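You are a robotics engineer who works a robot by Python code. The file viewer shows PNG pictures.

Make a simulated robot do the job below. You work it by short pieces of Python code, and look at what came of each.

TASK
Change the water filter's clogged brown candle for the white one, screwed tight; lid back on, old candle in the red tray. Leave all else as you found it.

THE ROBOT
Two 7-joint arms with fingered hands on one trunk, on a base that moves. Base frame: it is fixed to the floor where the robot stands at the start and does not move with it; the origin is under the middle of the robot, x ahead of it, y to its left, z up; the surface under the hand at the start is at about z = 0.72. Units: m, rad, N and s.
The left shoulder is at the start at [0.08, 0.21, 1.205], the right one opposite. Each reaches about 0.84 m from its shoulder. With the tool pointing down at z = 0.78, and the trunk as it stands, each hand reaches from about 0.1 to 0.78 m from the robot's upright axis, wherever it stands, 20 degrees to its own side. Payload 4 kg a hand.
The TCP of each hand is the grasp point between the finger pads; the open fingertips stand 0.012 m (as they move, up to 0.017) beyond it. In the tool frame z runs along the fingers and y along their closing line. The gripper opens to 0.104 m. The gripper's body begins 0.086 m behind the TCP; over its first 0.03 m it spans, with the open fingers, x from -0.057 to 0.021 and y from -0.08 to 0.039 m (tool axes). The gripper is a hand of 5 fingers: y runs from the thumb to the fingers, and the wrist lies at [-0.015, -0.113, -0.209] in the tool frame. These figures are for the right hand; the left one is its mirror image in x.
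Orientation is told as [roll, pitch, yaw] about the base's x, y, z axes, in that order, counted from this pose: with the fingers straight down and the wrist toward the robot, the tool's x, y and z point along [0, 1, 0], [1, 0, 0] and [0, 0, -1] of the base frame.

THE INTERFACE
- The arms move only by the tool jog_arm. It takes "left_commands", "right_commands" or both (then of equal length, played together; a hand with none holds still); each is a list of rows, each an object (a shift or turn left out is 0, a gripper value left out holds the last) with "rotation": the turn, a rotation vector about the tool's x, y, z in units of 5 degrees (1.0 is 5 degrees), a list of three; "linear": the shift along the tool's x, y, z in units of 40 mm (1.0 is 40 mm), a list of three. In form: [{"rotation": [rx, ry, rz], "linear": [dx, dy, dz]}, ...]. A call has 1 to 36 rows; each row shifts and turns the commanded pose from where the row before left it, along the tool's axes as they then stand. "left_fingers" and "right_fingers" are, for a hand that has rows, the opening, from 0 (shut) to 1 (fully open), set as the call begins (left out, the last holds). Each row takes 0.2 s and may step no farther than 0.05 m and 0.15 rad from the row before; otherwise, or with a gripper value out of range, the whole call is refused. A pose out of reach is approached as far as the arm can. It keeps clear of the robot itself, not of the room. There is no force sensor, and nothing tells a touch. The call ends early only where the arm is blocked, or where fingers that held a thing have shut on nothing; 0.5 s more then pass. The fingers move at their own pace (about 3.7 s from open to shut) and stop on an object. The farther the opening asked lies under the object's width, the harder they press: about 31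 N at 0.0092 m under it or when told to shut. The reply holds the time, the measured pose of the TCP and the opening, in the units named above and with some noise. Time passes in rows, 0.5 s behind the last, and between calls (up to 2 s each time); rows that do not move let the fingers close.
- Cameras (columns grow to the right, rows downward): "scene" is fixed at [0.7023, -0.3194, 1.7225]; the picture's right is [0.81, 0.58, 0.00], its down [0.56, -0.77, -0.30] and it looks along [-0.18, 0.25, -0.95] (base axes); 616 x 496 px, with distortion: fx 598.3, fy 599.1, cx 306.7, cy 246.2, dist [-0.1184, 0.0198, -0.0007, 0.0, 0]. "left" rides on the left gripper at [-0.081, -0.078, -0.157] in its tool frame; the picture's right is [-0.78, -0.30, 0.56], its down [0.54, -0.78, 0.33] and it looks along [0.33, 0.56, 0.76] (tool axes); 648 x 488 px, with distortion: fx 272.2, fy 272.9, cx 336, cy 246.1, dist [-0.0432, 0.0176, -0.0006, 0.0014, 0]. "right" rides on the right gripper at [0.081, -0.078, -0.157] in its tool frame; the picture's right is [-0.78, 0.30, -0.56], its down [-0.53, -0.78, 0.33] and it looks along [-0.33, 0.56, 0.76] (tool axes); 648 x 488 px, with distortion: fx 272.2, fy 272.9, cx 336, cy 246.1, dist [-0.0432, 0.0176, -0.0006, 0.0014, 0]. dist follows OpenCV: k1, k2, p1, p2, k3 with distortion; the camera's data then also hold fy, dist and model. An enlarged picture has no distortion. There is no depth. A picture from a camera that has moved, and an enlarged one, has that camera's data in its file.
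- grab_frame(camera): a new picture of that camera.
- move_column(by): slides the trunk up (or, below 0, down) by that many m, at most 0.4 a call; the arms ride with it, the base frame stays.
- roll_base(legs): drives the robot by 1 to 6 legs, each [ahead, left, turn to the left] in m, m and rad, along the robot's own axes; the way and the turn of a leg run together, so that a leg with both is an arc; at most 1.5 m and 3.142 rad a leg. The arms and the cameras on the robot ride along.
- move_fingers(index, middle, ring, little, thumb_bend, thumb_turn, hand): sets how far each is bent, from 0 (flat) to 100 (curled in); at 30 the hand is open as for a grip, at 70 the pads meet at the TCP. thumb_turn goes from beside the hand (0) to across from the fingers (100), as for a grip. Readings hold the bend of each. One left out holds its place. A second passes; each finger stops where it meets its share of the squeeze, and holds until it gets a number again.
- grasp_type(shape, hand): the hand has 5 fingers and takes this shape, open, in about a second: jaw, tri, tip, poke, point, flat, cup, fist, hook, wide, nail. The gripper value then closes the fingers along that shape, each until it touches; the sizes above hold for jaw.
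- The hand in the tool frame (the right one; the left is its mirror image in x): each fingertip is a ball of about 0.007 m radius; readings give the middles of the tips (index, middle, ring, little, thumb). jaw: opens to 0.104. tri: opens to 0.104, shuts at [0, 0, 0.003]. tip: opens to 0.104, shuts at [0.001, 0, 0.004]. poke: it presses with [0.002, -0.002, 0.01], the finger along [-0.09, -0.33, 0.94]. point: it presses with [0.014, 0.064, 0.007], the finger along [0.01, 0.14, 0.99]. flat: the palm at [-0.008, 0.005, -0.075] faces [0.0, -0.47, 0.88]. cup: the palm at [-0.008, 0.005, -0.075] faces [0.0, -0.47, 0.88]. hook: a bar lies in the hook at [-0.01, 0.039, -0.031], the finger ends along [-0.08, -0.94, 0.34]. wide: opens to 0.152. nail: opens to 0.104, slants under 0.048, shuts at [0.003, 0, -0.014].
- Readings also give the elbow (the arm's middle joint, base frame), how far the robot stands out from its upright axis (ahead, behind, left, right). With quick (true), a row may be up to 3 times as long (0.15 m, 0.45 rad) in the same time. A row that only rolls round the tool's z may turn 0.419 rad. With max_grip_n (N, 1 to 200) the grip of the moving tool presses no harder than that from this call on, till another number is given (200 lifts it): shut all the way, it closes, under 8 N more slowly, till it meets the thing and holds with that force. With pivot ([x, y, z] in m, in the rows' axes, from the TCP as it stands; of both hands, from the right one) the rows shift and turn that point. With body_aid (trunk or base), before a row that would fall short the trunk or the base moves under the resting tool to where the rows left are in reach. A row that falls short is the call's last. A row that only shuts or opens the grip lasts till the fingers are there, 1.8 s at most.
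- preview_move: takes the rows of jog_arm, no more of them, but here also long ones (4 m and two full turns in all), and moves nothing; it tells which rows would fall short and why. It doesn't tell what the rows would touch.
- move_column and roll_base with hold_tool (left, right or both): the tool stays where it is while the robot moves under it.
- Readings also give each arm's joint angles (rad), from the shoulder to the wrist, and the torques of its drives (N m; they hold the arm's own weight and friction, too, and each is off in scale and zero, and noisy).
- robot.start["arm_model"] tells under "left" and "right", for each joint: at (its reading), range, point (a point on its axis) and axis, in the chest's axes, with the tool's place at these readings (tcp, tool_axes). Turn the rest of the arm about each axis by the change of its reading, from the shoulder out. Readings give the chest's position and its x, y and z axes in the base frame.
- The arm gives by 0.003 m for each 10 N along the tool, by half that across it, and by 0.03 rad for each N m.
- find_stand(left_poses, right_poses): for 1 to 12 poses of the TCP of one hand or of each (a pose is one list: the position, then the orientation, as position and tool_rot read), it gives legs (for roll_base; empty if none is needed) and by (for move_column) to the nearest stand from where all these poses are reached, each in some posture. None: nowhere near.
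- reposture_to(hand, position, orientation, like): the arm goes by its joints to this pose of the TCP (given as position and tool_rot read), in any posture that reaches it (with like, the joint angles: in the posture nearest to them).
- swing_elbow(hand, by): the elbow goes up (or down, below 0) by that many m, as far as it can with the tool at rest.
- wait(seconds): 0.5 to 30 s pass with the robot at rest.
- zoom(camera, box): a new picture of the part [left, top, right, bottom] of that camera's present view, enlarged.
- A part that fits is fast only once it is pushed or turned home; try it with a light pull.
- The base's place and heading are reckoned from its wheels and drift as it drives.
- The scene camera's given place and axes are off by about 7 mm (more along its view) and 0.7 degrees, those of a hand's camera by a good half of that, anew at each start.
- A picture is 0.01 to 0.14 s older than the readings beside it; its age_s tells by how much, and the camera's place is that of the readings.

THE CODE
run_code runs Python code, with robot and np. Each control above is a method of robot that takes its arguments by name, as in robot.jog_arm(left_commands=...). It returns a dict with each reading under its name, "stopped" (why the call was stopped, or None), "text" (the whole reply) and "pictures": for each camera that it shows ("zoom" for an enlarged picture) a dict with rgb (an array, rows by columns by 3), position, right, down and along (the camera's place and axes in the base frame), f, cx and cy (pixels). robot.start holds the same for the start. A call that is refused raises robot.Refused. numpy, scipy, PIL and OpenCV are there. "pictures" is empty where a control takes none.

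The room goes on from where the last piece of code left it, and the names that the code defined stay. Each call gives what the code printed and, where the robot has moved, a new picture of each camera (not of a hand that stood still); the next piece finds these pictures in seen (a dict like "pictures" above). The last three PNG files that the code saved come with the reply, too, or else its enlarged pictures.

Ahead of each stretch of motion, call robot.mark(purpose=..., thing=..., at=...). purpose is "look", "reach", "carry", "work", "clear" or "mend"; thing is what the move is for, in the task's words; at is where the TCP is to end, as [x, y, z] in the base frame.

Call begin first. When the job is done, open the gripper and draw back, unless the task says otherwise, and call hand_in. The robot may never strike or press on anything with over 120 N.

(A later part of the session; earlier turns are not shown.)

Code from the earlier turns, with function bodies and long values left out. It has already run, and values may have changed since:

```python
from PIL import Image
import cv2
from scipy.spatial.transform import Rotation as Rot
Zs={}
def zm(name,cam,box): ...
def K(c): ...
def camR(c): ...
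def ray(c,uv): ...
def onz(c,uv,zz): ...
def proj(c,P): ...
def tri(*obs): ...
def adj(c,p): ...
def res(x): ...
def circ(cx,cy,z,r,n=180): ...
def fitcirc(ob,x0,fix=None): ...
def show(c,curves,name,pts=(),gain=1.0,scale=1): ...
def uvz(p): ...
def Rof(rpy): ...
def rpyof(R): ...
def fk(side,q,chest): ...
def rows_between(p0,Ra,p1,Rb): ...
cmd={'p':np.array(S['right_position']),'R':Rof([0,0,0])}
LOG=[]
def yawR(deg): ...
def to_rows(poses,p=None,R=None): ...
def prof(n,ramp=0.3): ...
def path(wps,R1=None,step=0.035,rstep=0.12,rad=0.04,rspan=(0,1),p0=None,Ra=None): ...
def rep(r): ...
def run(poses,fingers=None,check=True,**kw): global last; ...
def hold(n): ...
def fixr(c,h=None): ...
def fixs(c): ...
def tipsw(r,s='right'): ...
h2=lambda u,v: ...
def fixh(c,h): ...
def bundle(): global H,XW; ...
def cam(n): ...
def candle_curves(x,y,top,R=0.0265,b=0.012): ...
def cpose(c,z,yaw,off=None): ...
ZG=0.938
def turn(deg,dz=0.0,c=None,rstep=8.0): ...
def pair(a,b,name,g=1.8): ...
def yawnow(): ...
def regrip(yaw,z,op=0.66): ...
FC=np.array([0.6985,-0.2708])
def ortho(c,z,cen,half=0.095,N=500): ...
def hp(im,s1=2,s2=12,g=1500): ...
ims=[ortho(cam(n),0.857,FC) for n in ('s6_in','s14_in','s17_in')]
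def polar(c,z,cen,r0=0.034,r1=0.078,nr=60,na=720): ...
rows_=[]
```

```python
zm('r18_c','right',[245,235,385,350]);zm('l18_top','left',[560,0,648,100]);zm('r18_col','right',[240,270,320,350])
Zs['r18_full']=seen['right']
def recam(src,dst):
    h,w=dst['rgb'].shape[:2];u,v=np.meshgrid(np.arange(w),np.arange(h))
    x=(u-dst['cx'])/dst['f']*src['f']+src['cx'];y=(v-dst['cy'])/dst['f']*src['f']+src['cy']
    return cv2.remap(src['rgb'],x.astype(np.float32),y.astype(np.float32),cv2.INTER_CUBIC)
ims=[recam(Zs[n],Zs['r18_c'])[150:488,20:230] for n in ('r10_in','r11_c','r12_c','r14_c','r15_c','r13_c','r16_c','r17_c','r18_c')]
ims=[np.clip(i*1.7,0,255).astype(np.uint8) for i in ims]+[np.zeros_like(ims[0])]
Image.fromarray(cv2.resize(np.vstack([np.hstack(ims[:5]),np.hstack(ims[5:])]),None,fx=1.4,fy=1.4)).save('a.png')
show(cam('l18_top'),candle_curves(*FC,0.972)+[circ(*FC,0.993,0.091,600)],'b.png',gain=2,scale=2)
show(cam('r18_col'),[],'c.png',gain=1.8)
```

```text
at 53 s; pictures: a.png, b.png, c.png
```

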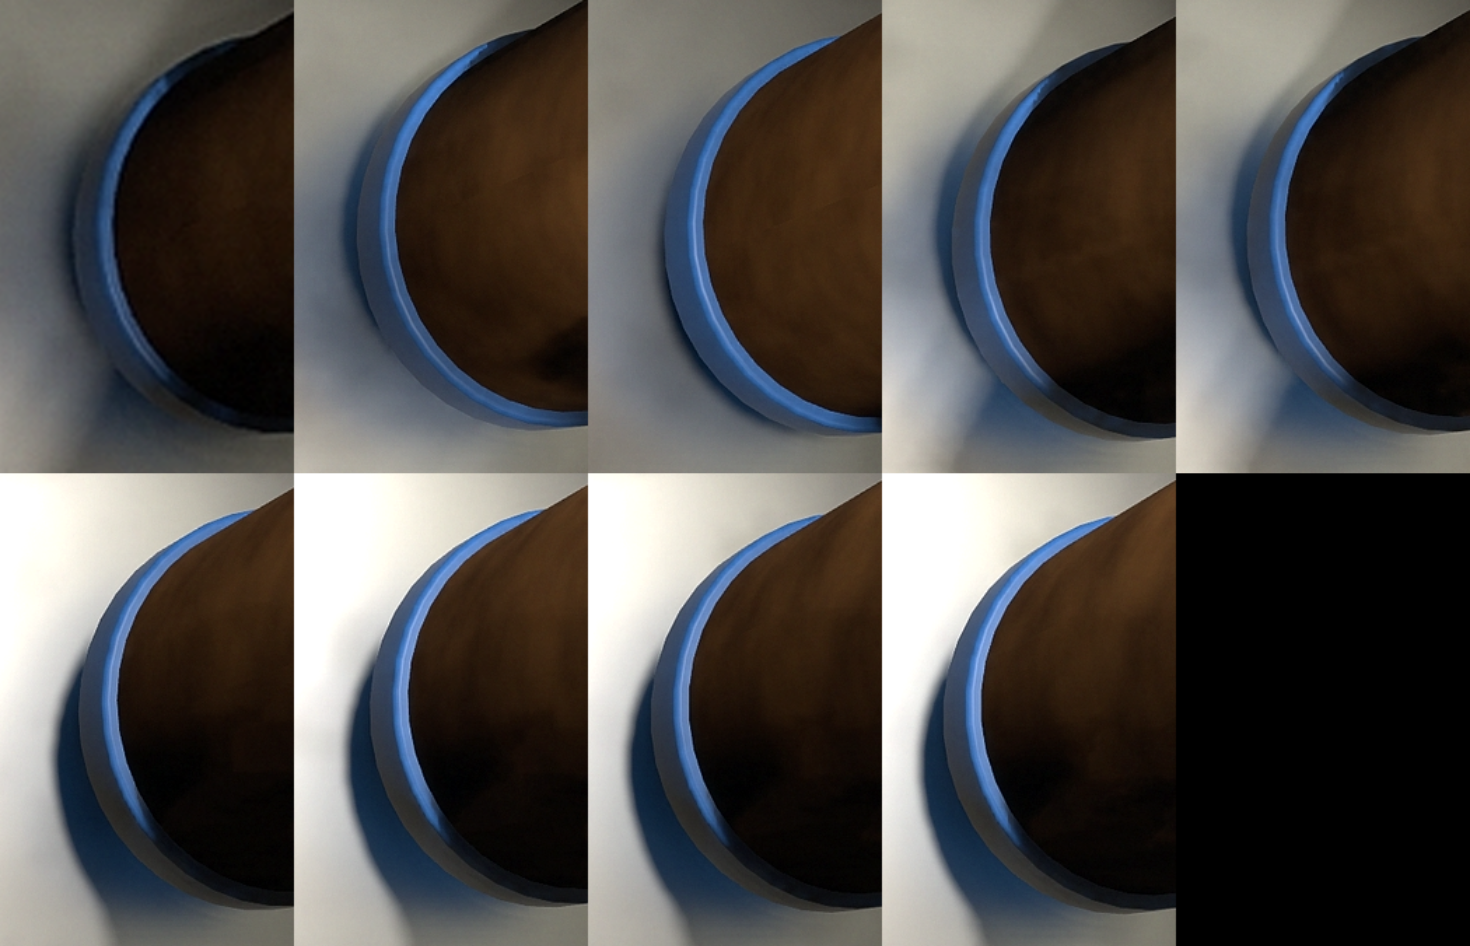

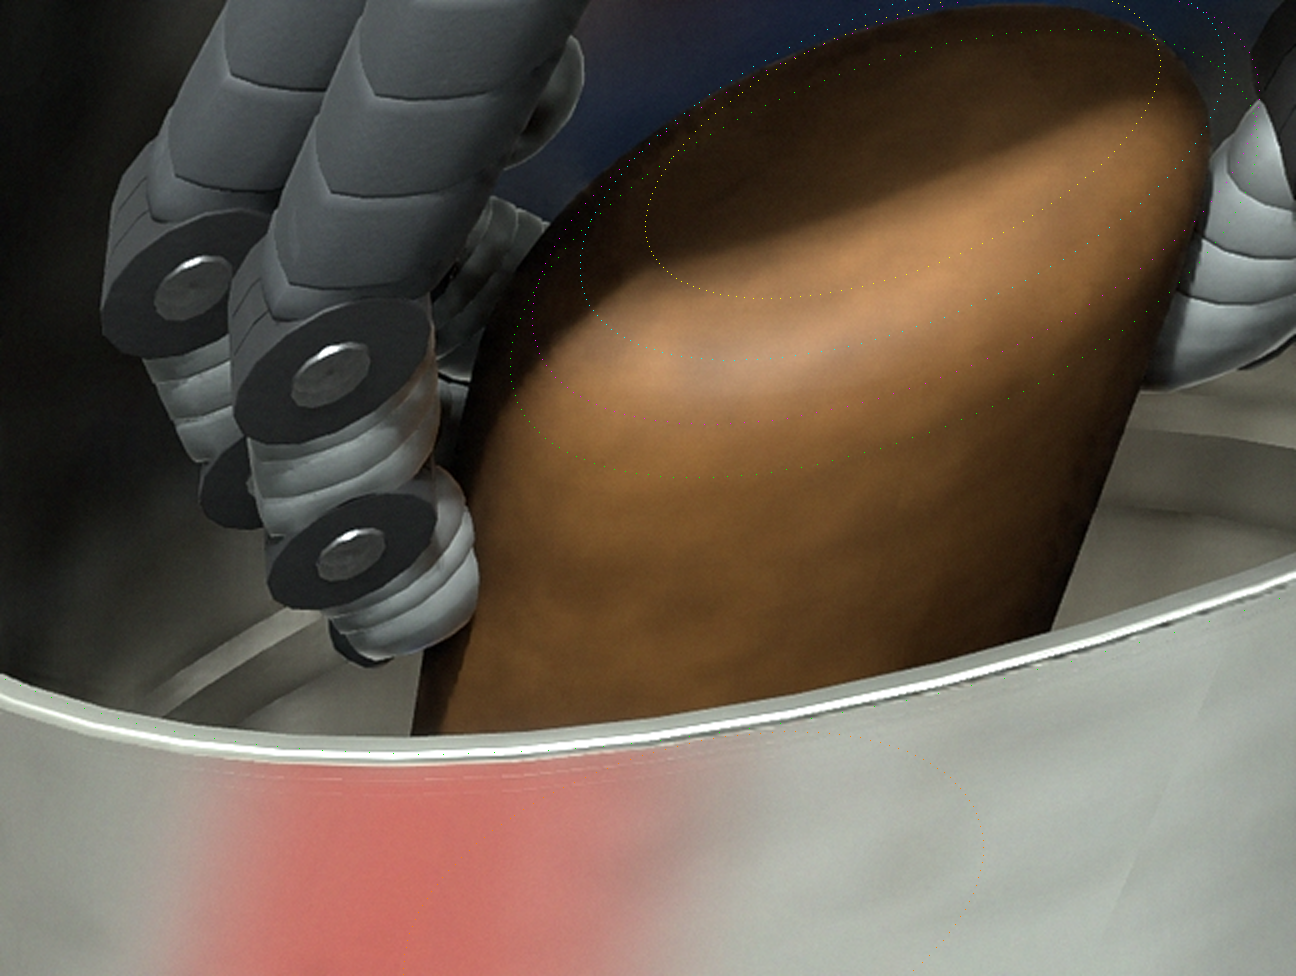

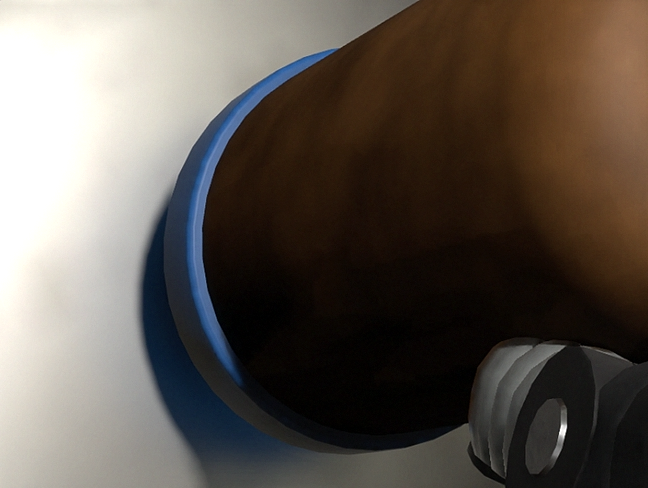

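```python
out=[]
for n in ('s6_in','r9_in','r10_in','r11_in','r12_c','s14_in','r17_in'):
    out.append(hp(polar(cam(n),0.855,FC,nr=130,na=1440),2.2,11,3000));out.append(np.zeros((6,1440),np.uint8))
Image.fromarray(np.vstack(out)).save('a.png')
def wall(c,cen,z0=0.865,z1=0.985,a0=80,a1=260,R=0.09,nz=200):
    zz,aa=np.meshgrid(np.linspace(z1,z0,nz),np.radians(np.arange(a0,a1,0.125)),indexing='ij')
    uv=proj(c,np.c_[cen[0]+R*np.cos(aa).ravel(),cen[1]+R*np.sin(aa).ravel(),zz.ravel()]).astype(np.float32).reshape(nz,-1,2)
    return cv2.remap(c['rgb'],uv[...,0],uv[...,1],cv2.INTER_LINEAR)
Image.fromarray(np.vstack([hp(wall(cam(n),FC),3,20,2500) for n in ('r_filter','l5_filter','l18_filter')])).save('b.png')
```

```text
at 53 s; pictures: a.png, b.png
```

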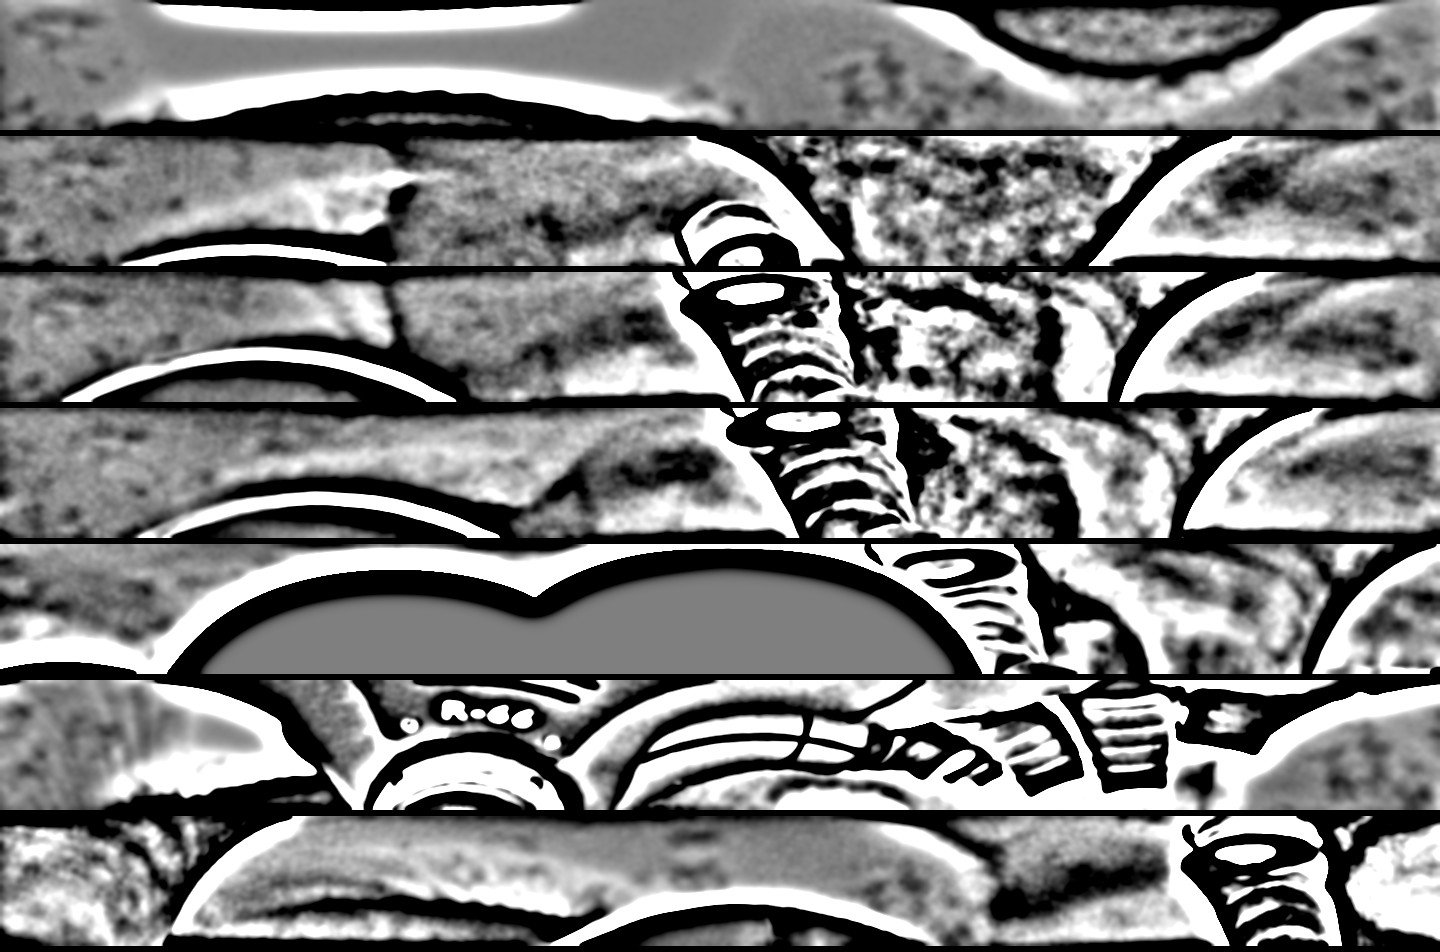

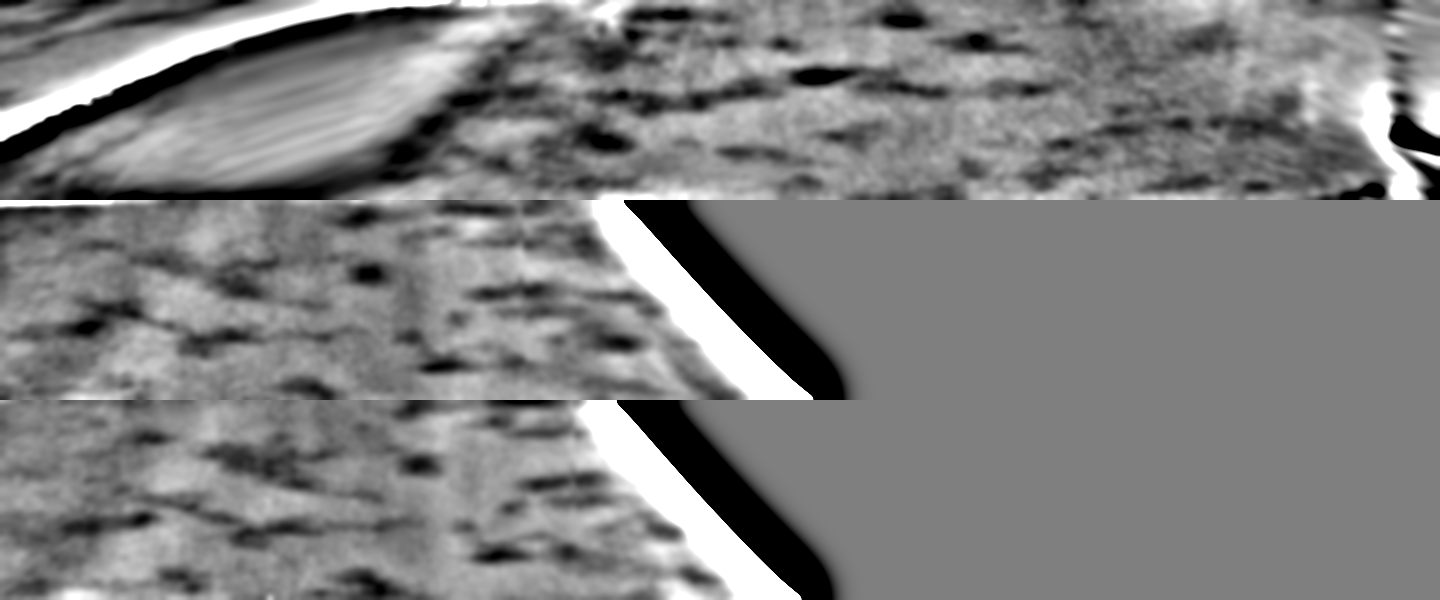

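```python
tg=cmd['p']+np.array([-0.0007,-0.0003,-0.0085])
robot.mark(purpose='mend',thing="seat the filter's upper chamber again",at=tg.tolist())
r=run(path([tg],step=0.004),check=False)
robot.mark(purpose='reach',thing="the filter's upper chamber, to hold it",at=[0.61,-0.13,0.95])
rl=robot.grasp_type(shape='flat',hand='left')
print({k:v for k,v in rl.items() if k.startswith('left')})
zm('s19_in','scene',[230,310,430,496])
show(cam('s19_in'),[circ(*FC,0.989,0.091,600)],'a.png')
```

```text
t 54.5 stopped None pos [ 0.6968 -0.2705  0.9407] rot [ 0.1 -0.3 52.1] open 0.0394
  err mm [ 0.2 -0.3  1.2] deg [ 0.34 -0.12  0.08] elbow [0.3375, -0.338, 1.1176] chest [0.004, -0.0022, 1.2057]
  q [0.415, 1.325, -0.737, 0.408, 1.286, -1.314, -1.11] tau [-0.8, 18.17, 2.07, 3.9, 0.92, -0.06, -0.13]
  bend [52.0, 53.0, 58.0, 58.0, 55.0, 100.0] tips [[0.0074, 0.0293, 0.0043], [-0.0111, 0.0296, 0.0037], [-0.0271, 0.0228, 0.0002], [-0.0428, 0.0247, -0.0117], [-0.0002, -0.0297, 0.004]]
{'left_position': [0.5366, 0.0602, 1.1021], 'left_tool_rot': [0.002, 0.002, -0.002], 'left_opening': 0.0, 'left_shape': 'flat', 'left_bend': [2.0, 2.0, 2.0, 5.0, 32.0, 12.0], 'left_fingertips': [[-0.0114, 0.0929, -0.0196], [0.0107, 0.1036, -0.0165], [0.0325, 0.0951, -0.0203], [0.0531, 0.0712, -0.0306], [-0.0496, 0.0502, -0.0451]], 'left_joint angles': [-0.757, 1.127, 0.518, 1.644, -0.716, -1.888, -0.157], 'left_joint torques': [-0.23, 13.92, -3.18, 2.47, 0.11, 0.83, -0.01], 'left_elbow': [0.2676, 0.0209, 1.0609]}
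at 55 s; pictures: scene, right, left, a.png
```

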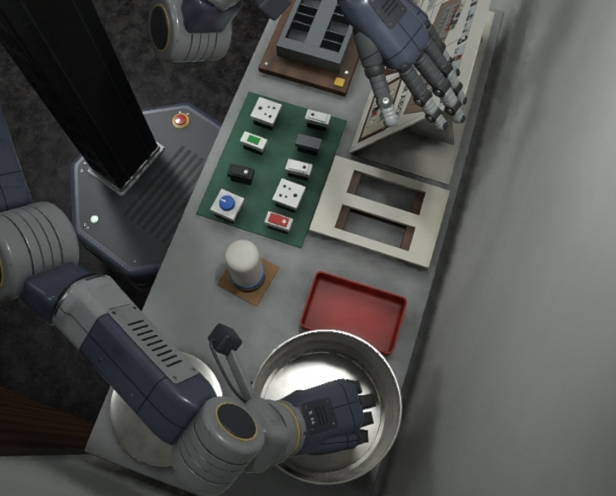

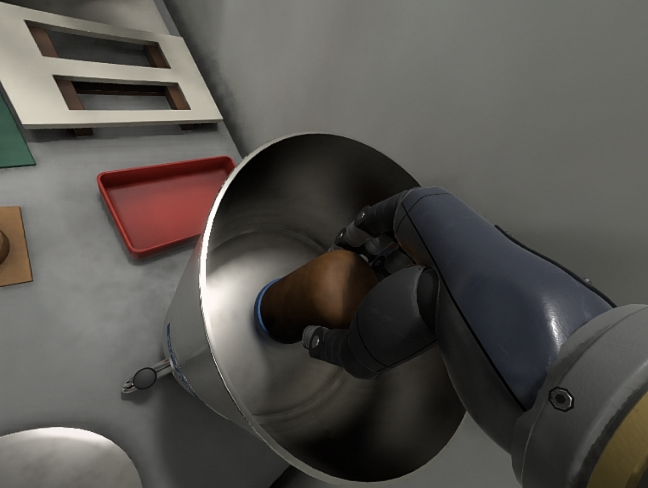

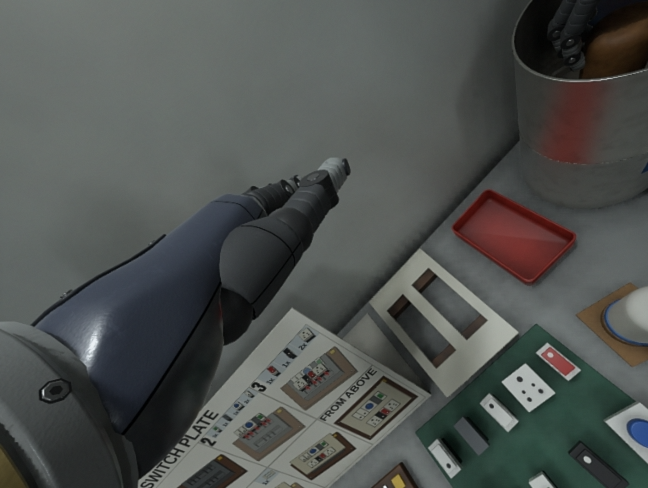

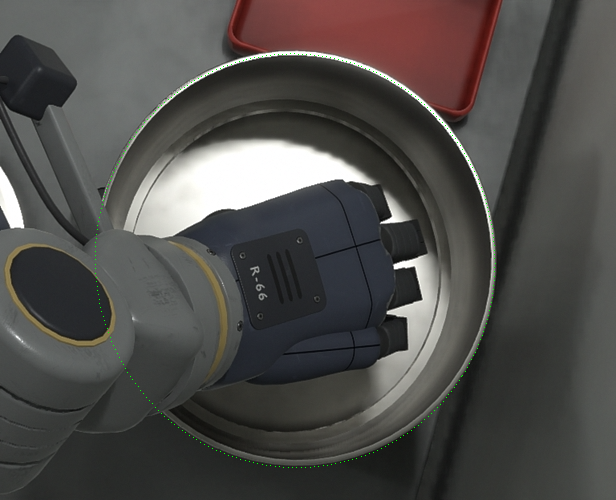

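```python
print('sign top',tri((cam('s_full'),(465,100)),(cam('l_full'),(292,308))))
FC=np.array([0.6985,-0.2702])
cmdL={'p':np.array([0.5360,0.0615,1.1023]),'R':Rof([0,0,-0.002])}
TIPL=np.array([0.0107,0.1036,-0.0165]);fL=np.array([0,0.882,0.471]);fL/=np.linalg.norm(fL);nL=np.array([0,-fL[2],fL[1]])
def leftR(a,b):
    a,b=np.radians([a,b]);d=np.array([np.cos(a)*np.cos(b),np.sin(a)*np.cos(b),-np.sin(b)]);n=np.array([-np.cos(a)*np.sin(b),-np.sin(a)*np.sin(b),-np.cos(b)])
    return np.c_[d,n,np.cross(d,n)]@np.c_[fL,nL,np.cross(fL,nL)].T
RL=leftR(-73,3)
def ltip(z,th=101,rad=0.069): return np.array([FC[0]+rad*np.cos(np.radians(th)),FC[1]+rad*np.sin(np.radians(th)),z])
def lpath(wps,R1=None,**k):
    ps=path(wps,R1,p0=cmdL['p']+cmdL['R']@TIPL,Ra=cmdL['R'],**k);return [(p-R@TIPL,R) for p,R in ps]
def repL(r):
    pm=np.array(r['left_position']);Rm=Rof(r['left_tool_rot'])
    print('L err mm',np.round((pm-cmdL['p'])*1000,1),'deg',np.round(np.degrees(Rot.from_matrix(Rm@cmdL['R'].T).as_rotvec()),2),'elbow',r['left_elbow'],'q',r['left_joint angles'],'tau',r['left_joint torques'],'bend',r['left_bend'])
    t=tipsw(r,'left');print('  tips r,ang,z',[(round(float(np.hypot(*(p[:2]-FC))),4),round(float(np.degrees(np.arctan2(*(p[:2]-FC)[::-1]))),1),round(float(p[2]),4)) for p in t])
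def run2(pl,pr=None,fingers=None,check=True,**kw):
    global last
    if pr is not None:
        n=max(len(pl),len(pr));pl=pl+[pl[-1]]*(n-len(pl));pr=pr+[pr[-1]]*(n-len(pr))
    a={'left_commands':to_rows(pl,cmdL['p'],cmdL['R'])}
    if pr is not None: a['right_commands']=to_rows(pr)
    if check:
        pv=robot.preview_move(**a)
        if 'fall short' in pv['text']: raise RuntimeError(pv['text'])
    if fingers is not None: kw['right_fingers']=fingers
    r=robot.jog_arm(**a,**kw)
    cmdL['p'],cmdL['R']=np.array(pl[-1][0]),pl[-1][1]
    if pr is not None: cmd['p'],cmd['R']=np.array(pr[-1][0],float),pr[-1][1]
    last=r;LOG.append((r,cmd['p'].copy(),cmd['R'].copy()));rep(r);repL(r)
    if r['stopped']: print(r['text'])
    return r
def regrip_ps(yaw,z,rstep=18):
    y0=yawnow();p0=cmd['p'].copy();d0=p0-cpose(FC,p0[2],y0)[0];n=1
    while np.diff(np.r_[0,prof(n,0.25)]).max()*abs(yaw-y0)>rstep: n+=1
    ps=[]
    for s in prof(n,0.25):
        p,R=cpose(FC,p0[2]+(z-p0[2])*s,y0+(yaw-y0)*s);ps.append((p+d0*(1-s),R))
    return hold(1)+ps
pl=lpath([[0.655,-0.09,1.03],ltip(1.008)],RL,step=0.035,rstep=0.135,rad=0.08,rspan=(0,0.92))
print(len(pl),pl[-1][0])
robot.mark(purpose='reach',thing="the filter's upper chamber, to hold it",at=pl[-1][0].tolist())
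r=run2(pl,regrip_ps(-55,ZG,12),fingers=0.66)
rLfree=r
zm('l20_f','left',[250,90,510,290]);zm('s20_in','scene',[230,270,430,496])
show(cam('l20_f'),[circ(*FC,0.989,0.091,600)],'a.png',gain=1.8,pts=tipsw(r,'left'));show(cam('s20_in'),[circ(*FC,0.989,0.091,600)],'b.png',gain=1.3)
```

```text
sign top (array([0.61977553, 0.19472721, 0.98259935]), [0.0004, 0.0004])
14 [ 0.64971955 -0.12257476  0.94910678]
t 59.3 stopped None pos [ 0.7    -0.2698  0.9389] rot [  0.2   0.1 -54.8] open 0.0697
  err mm [ 0.3 -0.5  0.9] deg [ 0.23 -0.12  0.23] elbow [0.3431, -0.2992, 1.096] chest [0.0044, -0.0016, 1.2035]
  q [0.26, 1.23, -0.937, 0.766, 0.257, -1.524, 1.267] tau [0.21, 17.4, 1.98, 3.5, -0.78, 0.27, -0.12]
  bend [43.0, 43.0, 44.0, 43.0, 44.0, 99.0] tips [[0.0062, 0.0423, 0.0037], [-0.0116, 0.042, 0.0044], [-0.0266, 0.0419, -0.0003], [-0.0428, 0.0435, -0.013], [-0.0001, -0.0418, 0.0024]]
L err mm [-1.2  0.4  0.9] deg [-0.31  0.07  0.16] elbow [0.3057, 0.0753, 1.0563] q [-0.49, 1.101, 0.716, 0.679, 0.415, -1.279, -1.332] tau [-0.28, 17.18, -1.29, 4.56, 1.14, 0.09, -0.02] bend [1.0, 0.0, 0.0, 0.0, 32.0, 0.0]
  tips r,ang,z [(0.0822, 118.0, 1.0091), (0.0678, 101.9, 1.0137), (0.0832, 86.8, 1.0143), (0.1153, 80.8, 1.017), (0.1328, 127.0, 1.0174)]
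at 59 s; pictures: scene, right, left, a.png, b.png
```

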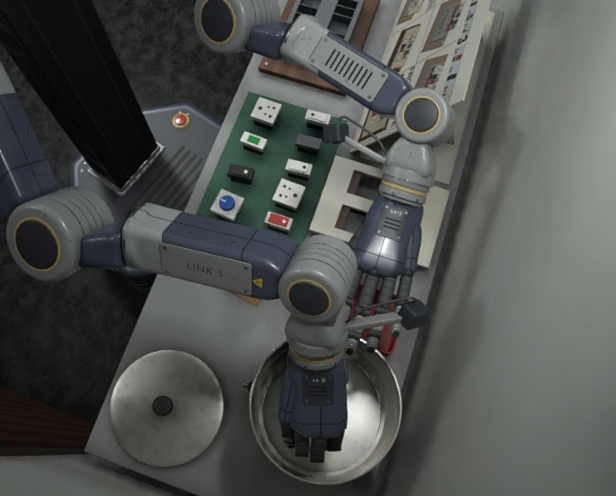

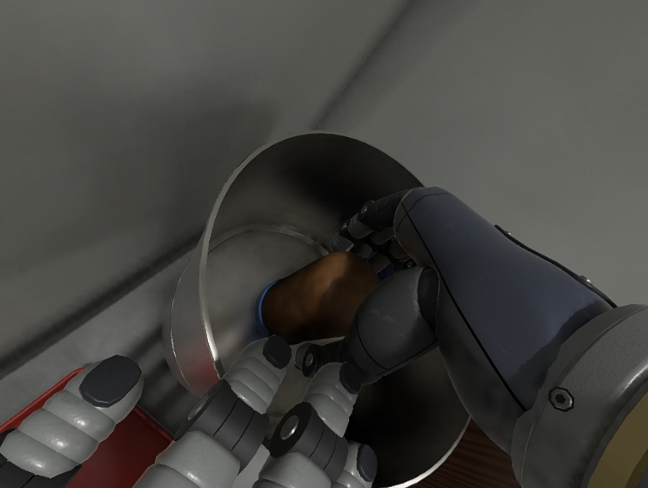

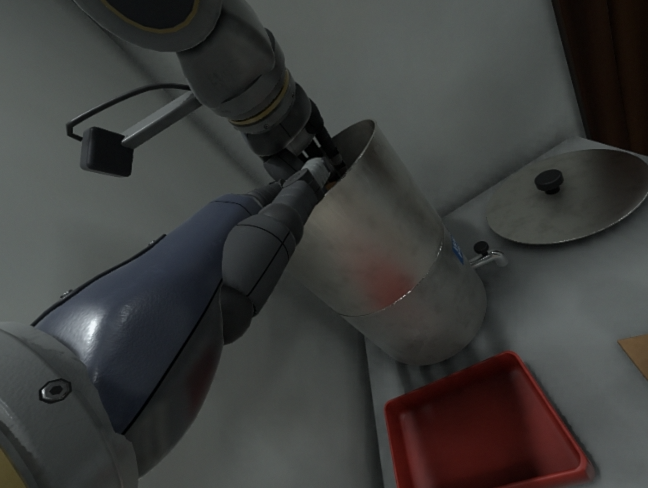

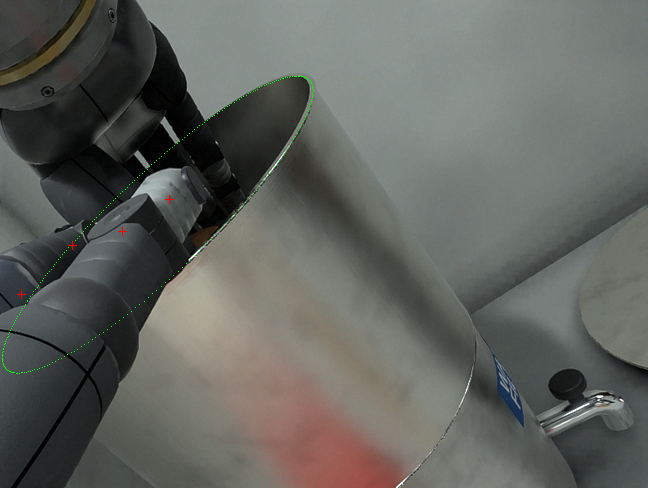

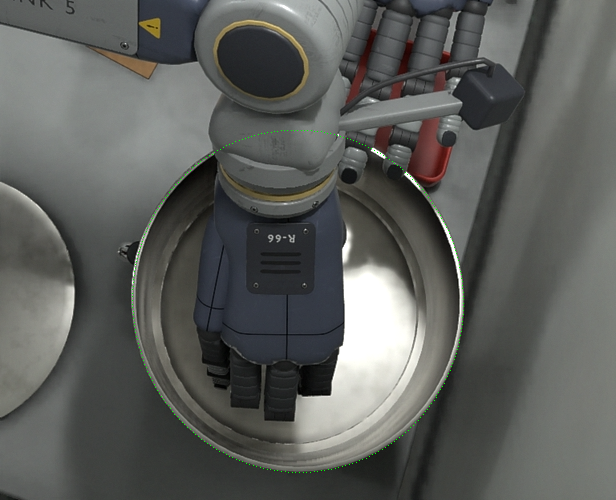

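```python
dL=RL@fL
RL2=Rot.from_rotvec(dL*np.radians(-4)).as_matrix()@RL
pl=lpath([ltip(0.982,100.5,0.068)],RL2,step=0.008,rspan=(0,0.6))
robot.mark(purpose='work',thing="hold the filter's upper chamber by its rim",at=pl[-1][0].tolist())
r=run2(pl)
robot.mark(purpose='reach',thing='the clogged brown candle',at=cmd['p'].tolist())
r=run(hold(1),fingers=0.0,max_grip_n=200,check=False);repL(r)
def snap(k):
    zm(f'l{k}_w','left',[300,110,520,370]);zm(f's{k}_in','scene',[230,310,430,496]);zm(f'r{k}_in','right',[160,190,420,450])
def wall(c,cen,z0=0.80,z1=0.985,a0=100,a1=195,R=0.09,nz=250):
    zz,aa=np.meshgrid(np.linspace(z1,z0,nz),np.radians(np.arange(a0,a1,0.2)),indexing='ij')
    uv=proj(c,np.c_[cen[0]+R*np.cos(aa).ravel(),cen[1]+R*np.sin(aa).ravel(),zz.ravel()]).astype(np.float32).reshape(nz,-1,2)
    return cv2.remap(c['rgb'],uv[...,0],uv[...,1],cv2.INTER_LINEAR)
snap(21)
show(cam('s21_in'),[circ(*FC,0.989,0.091,600)],'b.png',gain=1.3);show(cam('l21_w'),[circ(*FC,0.989,0.091,600)],'a.png',gain=1.8)
```

```text
t 60.8 stopped None pos [ 0.6995 -0.2698  0.9389] rot [  0.2   0.1 -54.8] open 0.0697
  err mm [-0.2 -0.5  0.9] deg [ 0.23 -0.12  0.23] elbow [0.3431, -0.2992, 1.096] chest [0.004, -0.0014, 1.205]
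  q [0.258, 1.23, -0.937, 0.763, 0.257, -1.522, 1.267] tau [-0.08, 18.13, 2.07, 3.33, -0.7, 0.31, -0.12]
  bend [43.0, 43.0, 44.0, 43.0, 44.0, 99.0] tips [[0.0062, 0.0423, 0.0037], [-0.0116, 0.042, 0.0044], [-0.0266, 0.0419, -0.0003], [-0.0428, 0.0435, -0.013], [-0.0001, -0.0418, 0.0024]]
L err mm [0.3 1.4 5.7] deg [-0.75 -0.31 -0.1 ] elbow [0.3095, 0.084, 1.0567] q [-0.452, 1.108, 0.731, 0.567, 0.442, -1.251, -1.353] tau [-0.22, 12.61, -1.37, 3.05, -0.35, 0.07, -0.04] bend [0.0, 0.0, 0.0, 0.0, 32.0, 0.0]
  tips r,ang,z [(0.0817, 117.9, 0.9943), (0.0695, 101.0, 0.9908), (0.0835, 85.7, 0.9935), (0.1162, 79.9, 0.9934), (0.1321, 126.0, 0.9999)]
t 62.9 stopped None pos [ 0.6991 -0.2699  0.9386] rot [  0.2   0.1 -54.8] open 0.0383
  err mm [-0.6 -0.6  0.6] deg [ 0.23 -0.12  0.23] elbow [0.3431, -0.2992, 1.096] chest [0.0037, -0.0014, 1.205]
  q [0.258, 1.23, -0.937, 0.763, 0.257, -1.524, 1.267] tau [0.64, 18.46, 2.18, 3.0, -1.03, 0.52, -0.12]
  bend [53.0, 53.0, 59.0, 47.0, 55.0, 100.0] tips [[0.0057, 0.0292, 0.0041], [-0.0115, 0.0297, 0.0045], [-0.027, 0.0222, 0.0011], [-0.043, 0.0391, -0.0114], [-0.0003, -0.0298, 0.0026]]
L err mm [0.5 1.4 6.9] deg [-0.94 -0.81 -0.19] elbow [0.3093, 0.0824, 1.0556] q [-0.454, 1.107, 0.731, 0.569, 0.443, -1.25, -1.358] tau [1.04, 12.57, -1.61, 2.53, -0.67, -0.21, 0.08] bend [0.0, 0.0, 0.0, 0.0, 32.0, 0.0]
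  tips r,ang,z [(0.0809, 117.8, 0.9973), (0.0694, 99.7, 0.9942), (0.0846, 85.9, 0.9939), (0.1162, 80.1, 0.9953), (0.1326, 126.1, 1.001)]
at 63 s; pictures: scene, right, left, b.png, a.png
```

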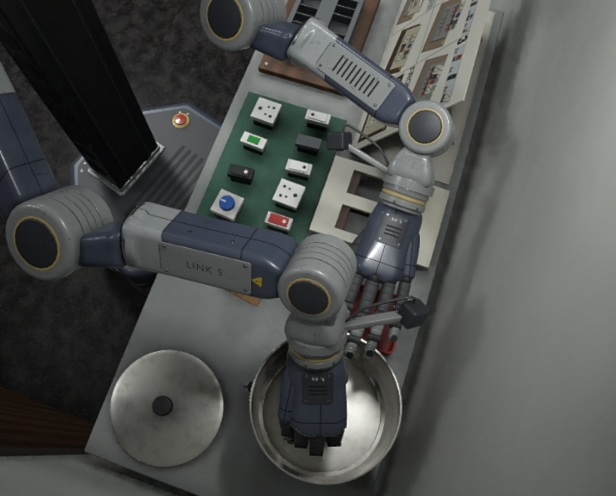

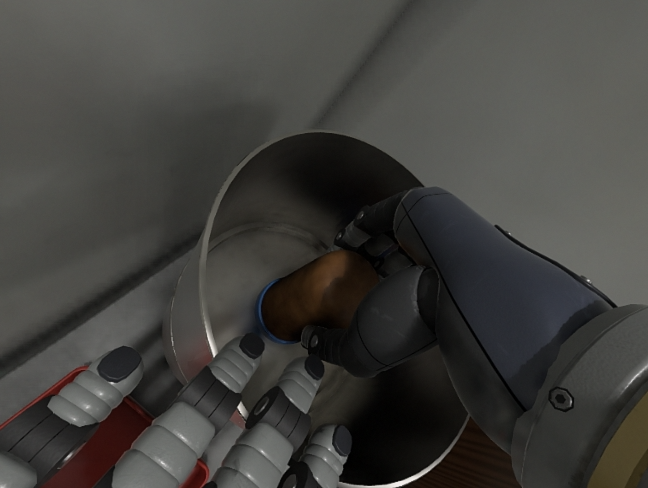

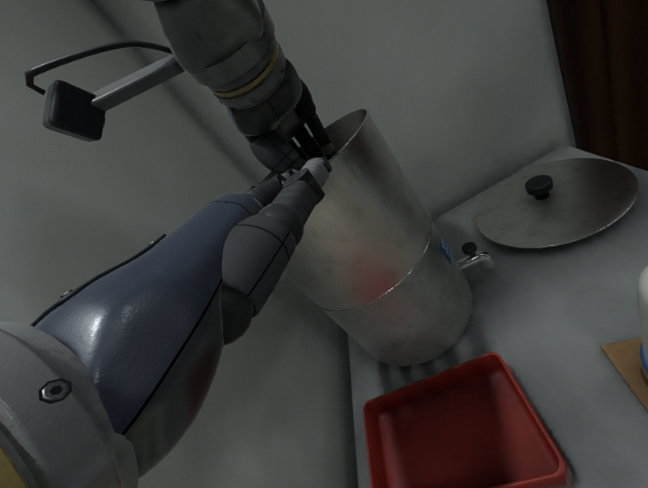

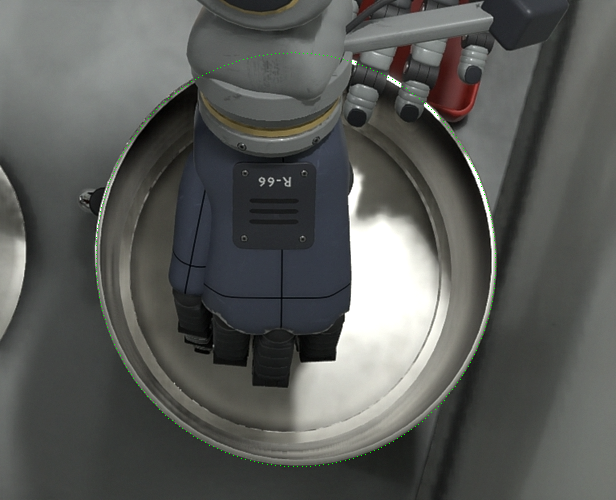

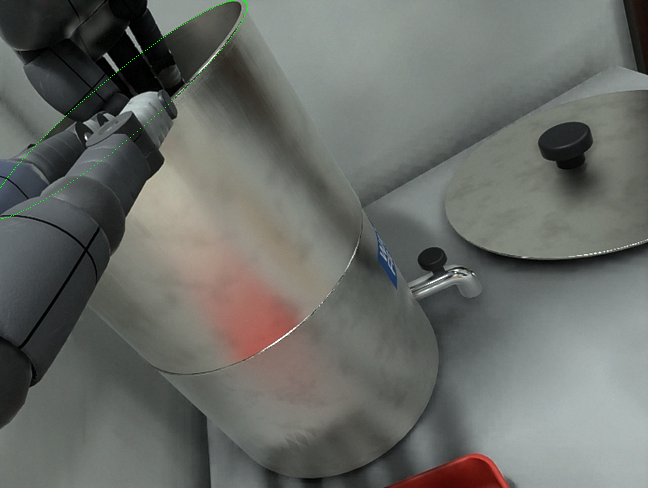

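```python
pl=lpath([ltip(0.975,100.5,0.0665)],step=0.004)
robot.mark(purpose='work',thing='unscrew the brown candle while holding the chamber',at=cmd['p'].tolist())
r=run2(pl,hold(len(pl))+turn(30,rstep=6),check=False)
snap(22)
def cmpw(ks,name='a.png'):
    top=np.hstack([hp(wall(cam(f'l{k}_w'),FC),2.5,14,3000) for k in ks])
    bot=np.hstack([hp(ortho(cam(f's{k}_in'),0.857,FC,half=0.088,N=475),2,9,3000) for k in ks])
    Image.fromarray(np.vstack([top,bot])).save(name)
def wshift(k0,k1):
    out=[]
    for rows in (slice(25,150),slice(190,248)):
        A,B=[hp(wall(cam(f'l{k}_w'),FC),2.5,9,3000)[rows].astype(np.float32)-128 for k in (k0,k1)]
        A-=A.mean(0);B-=B.mean(0);sc=[]
        for s in range(-200,201):
            a=A[:,60:380];b=B[:,60:380]
            a,b=(a[:,:320-s],b[:,s:]) if s>=0 else (a[:,-s:],b[:,:320+s])
            sc.append((a*b).sum()/np.sqrt((a*a).sum()*(b*b).sum()))
        i=int(np.argmax(sc));out.append((round((i-200)*0.2,1),round(float(sc[i]),2)))
    return out
cmpw([21,22]);print('upper, lower shift deg',wshift(21,22));pair('r21_in','r22_in','b.png',2)
```

```text
t 65.0 stopped None pos [ 0.6986 -0.267   0.9387] rot [  0.1   0.1 -24.8] open 0.038
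  err mm [-0.5  1.8  0.7] deg [0.13 0.   0.25] elbow [0.32, -0.3418, 1.0722] chest [0.0035, -0.0012, 1.2048]
  q [0.447, 1.155, -0.962, 0.984, 0.431, -1.309, 0.771] tau [2.09, 17.01, 3.57, 3.22, -1.09, 0.15, -0.28]
  bend [52.0, 52.0, 59.0, 49.0, 55.0, 100.0] tips [[0.0069, 0.0303, 0.0042], [-0.0103, 0.0306, 0.0042], [-0.027, 0.0222, 0.0011], [-0.0435, 0.0354, -0.012], [-0.0013, -0.0291, 0.0034]]
L err mm [ 1.7  1.6 10.6] deg [-1.57 -1.46 -0.21] elbow [0.3081, 0.0843, 1.0572] q [-0.45, 1.105, 0.737, 0.553, 0.459, -1.234, -1.386] tau [1.96, 8.97, -2.18, 1.12, -1.98, -0.1, 0.25] bend [0.0, 0.0, 0.0, 0.0, 32.0, 0.0]
  tips r,ang,z [(0.0803, 116.9, 0.9933), (0.0688, 99.6, 0.9922), (0.0839, 86.3, 0.9933), (0.1157, 79.7, 0.9932), (0.1318, 126.0, 0.9979)]
upper, lower shift deg [(0.0, 0.9), (-0.4, 0.75)]
at 65 s; pictures: scene, right, left, a.png, b.png
```

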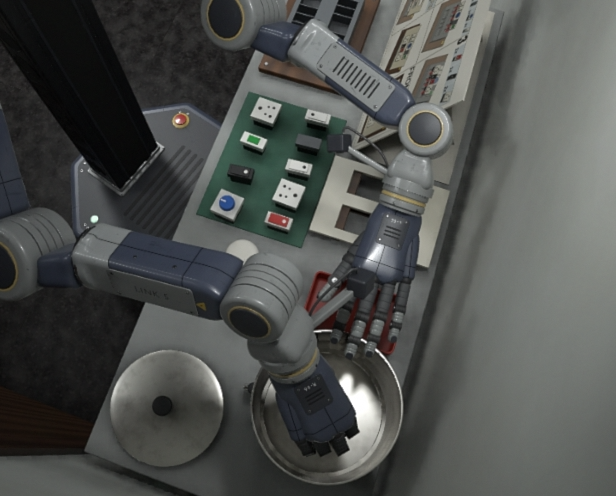

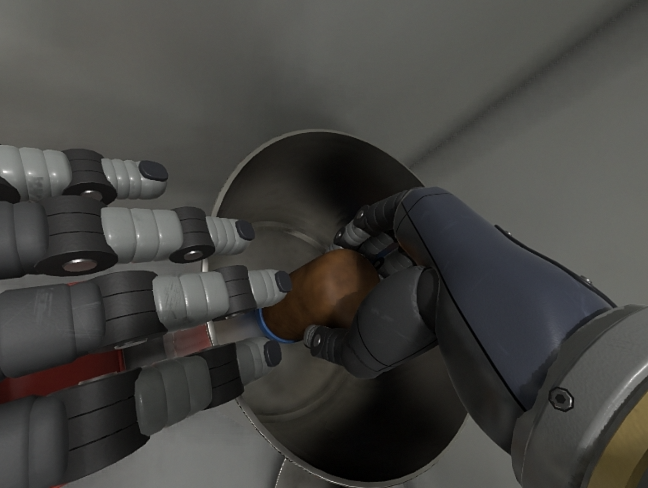

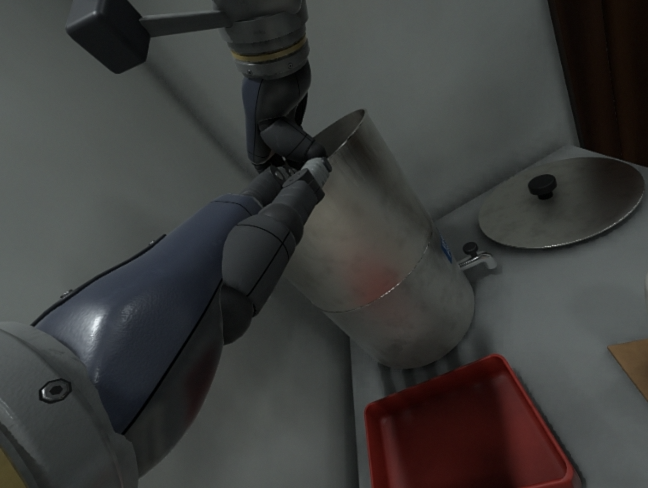

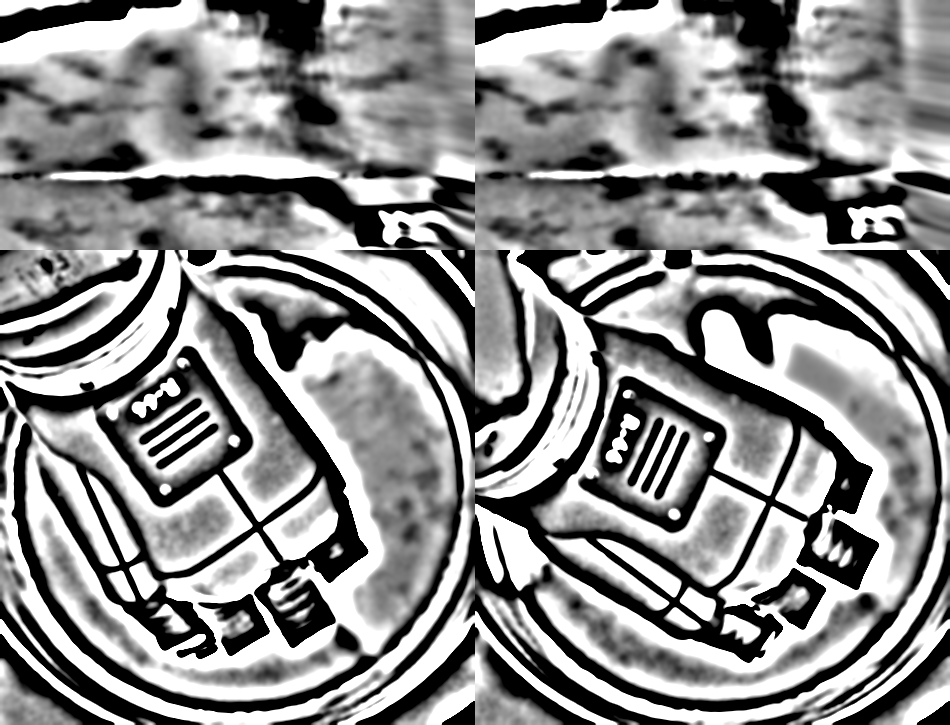

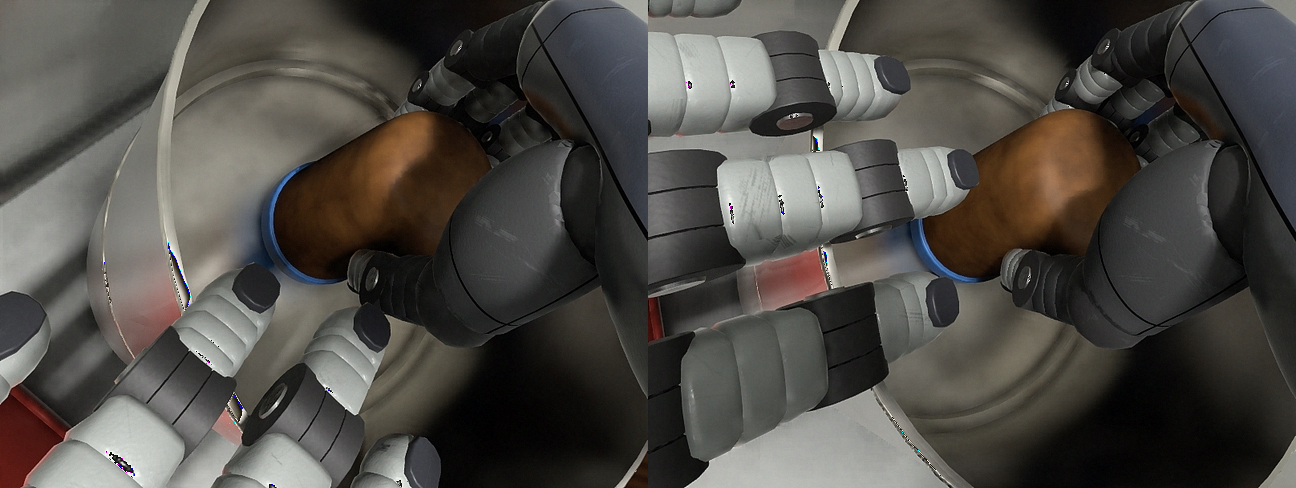

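```python
r21=LOG[-2][0];r22=r
r=run(turn(75,dz=0.001,rstep=12));repL(r);r23=r
snap(23);zm('r23_c','right',[245,235,385,350])
def ctex(c,r,a0=-120,a1=40,z0=-0.018,z1=0.065,cen=(-0.002,0.0005),R=0.0265):
    zz,aa=np.meshgrid(np.linspace(z0,z1,250),np.radians(np.arange(a0,a1,0.4)),indexing='ij')
    P=np.c_[cen[0]+R*np.cos(aa).ravel(),cen[1]+R*np.sin(aa).ravel(),zz.ravel()]@Rof(r['right_tool_rot']).T+r['right_position']
    uv=proj(c,P).astype(np.float32).reshape(250,-1,2);return cv2.remap(c['rgb'],uv[...,0],uv[...,1],cv2.INTER_LINEAR)
T=[ctex(cam(f'r{k}_in'),x) for k,x in ((21,r21),(22,r22),(23,r23))]
Image.fromarray(np.vstack([np.hstack([np.clip(t*3.,0,255).astype(np.uint8) for t in T]),np.hstack([np.dstack([hp(t,3,14,900)]*3) for t in T])])).save('c.png')
print('upper, lower shift deg',wshift(21,23));pair('r13_c','r23_c','b.png',1.8)
```

```text
t 67.1 stopped None pos [ 0.6965 -0.2696  0.9397] rot [-0.2 -0.1 50.1] open 0.038
  err mm [-0.9 -0.4  0.7] deg [-0.07 -0.17  0.08] elbow [0.3352, -0.3411, 1.1132] chest [0.0035, -0.0015, 1.2061]
  q [0.428, 1.307, -0.754, 0.45, 1.278, -1.295, -1.059] tau [0.21, 18.47, 1.96, 4.24, 0.81, -0.38, -0.13]
  bend [52.0, 52.0, 59.0, 50.0, 55.0, 100.0] tips [[0.0069, 0.0303, 0.0042], [-0.0112, 0.0302, 0.005], [-0.027, 0.0222, 0.0011], [-0.0426, 0.0348, -0.0119], [-0.0013, -0.0291, 0.0034]]
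L err mm [ 1.9 -0.9 10.5] deg [-1.63 -1.47 -0.44] elbow [0.3112, 0.0837, 1.0602] q [-0.449, 1.105, 0.74, 0.55, 0.463, -1.234, -1.391] tau [1.5, 7.66, -2.2, 1.51, -2.19, 0.02, 0.27] bend [0.0, 0.0, 0.0, 0.0, 32.0, 0.0]
  tips r,ang,z [(0.0773, 117.8, 0.9952), (0.0657, 100.3, 0.9918), (0.0811, 85.3, 0.9911), (0.1131, 79.4, 0.9931), (0.1299, 126.6, 0.9978)]
upper, lower shift deg [(0.8, 0.91), (0.6, 0.89)]
at 67 s; pictures: scene, right, left, c.png, b.png
```

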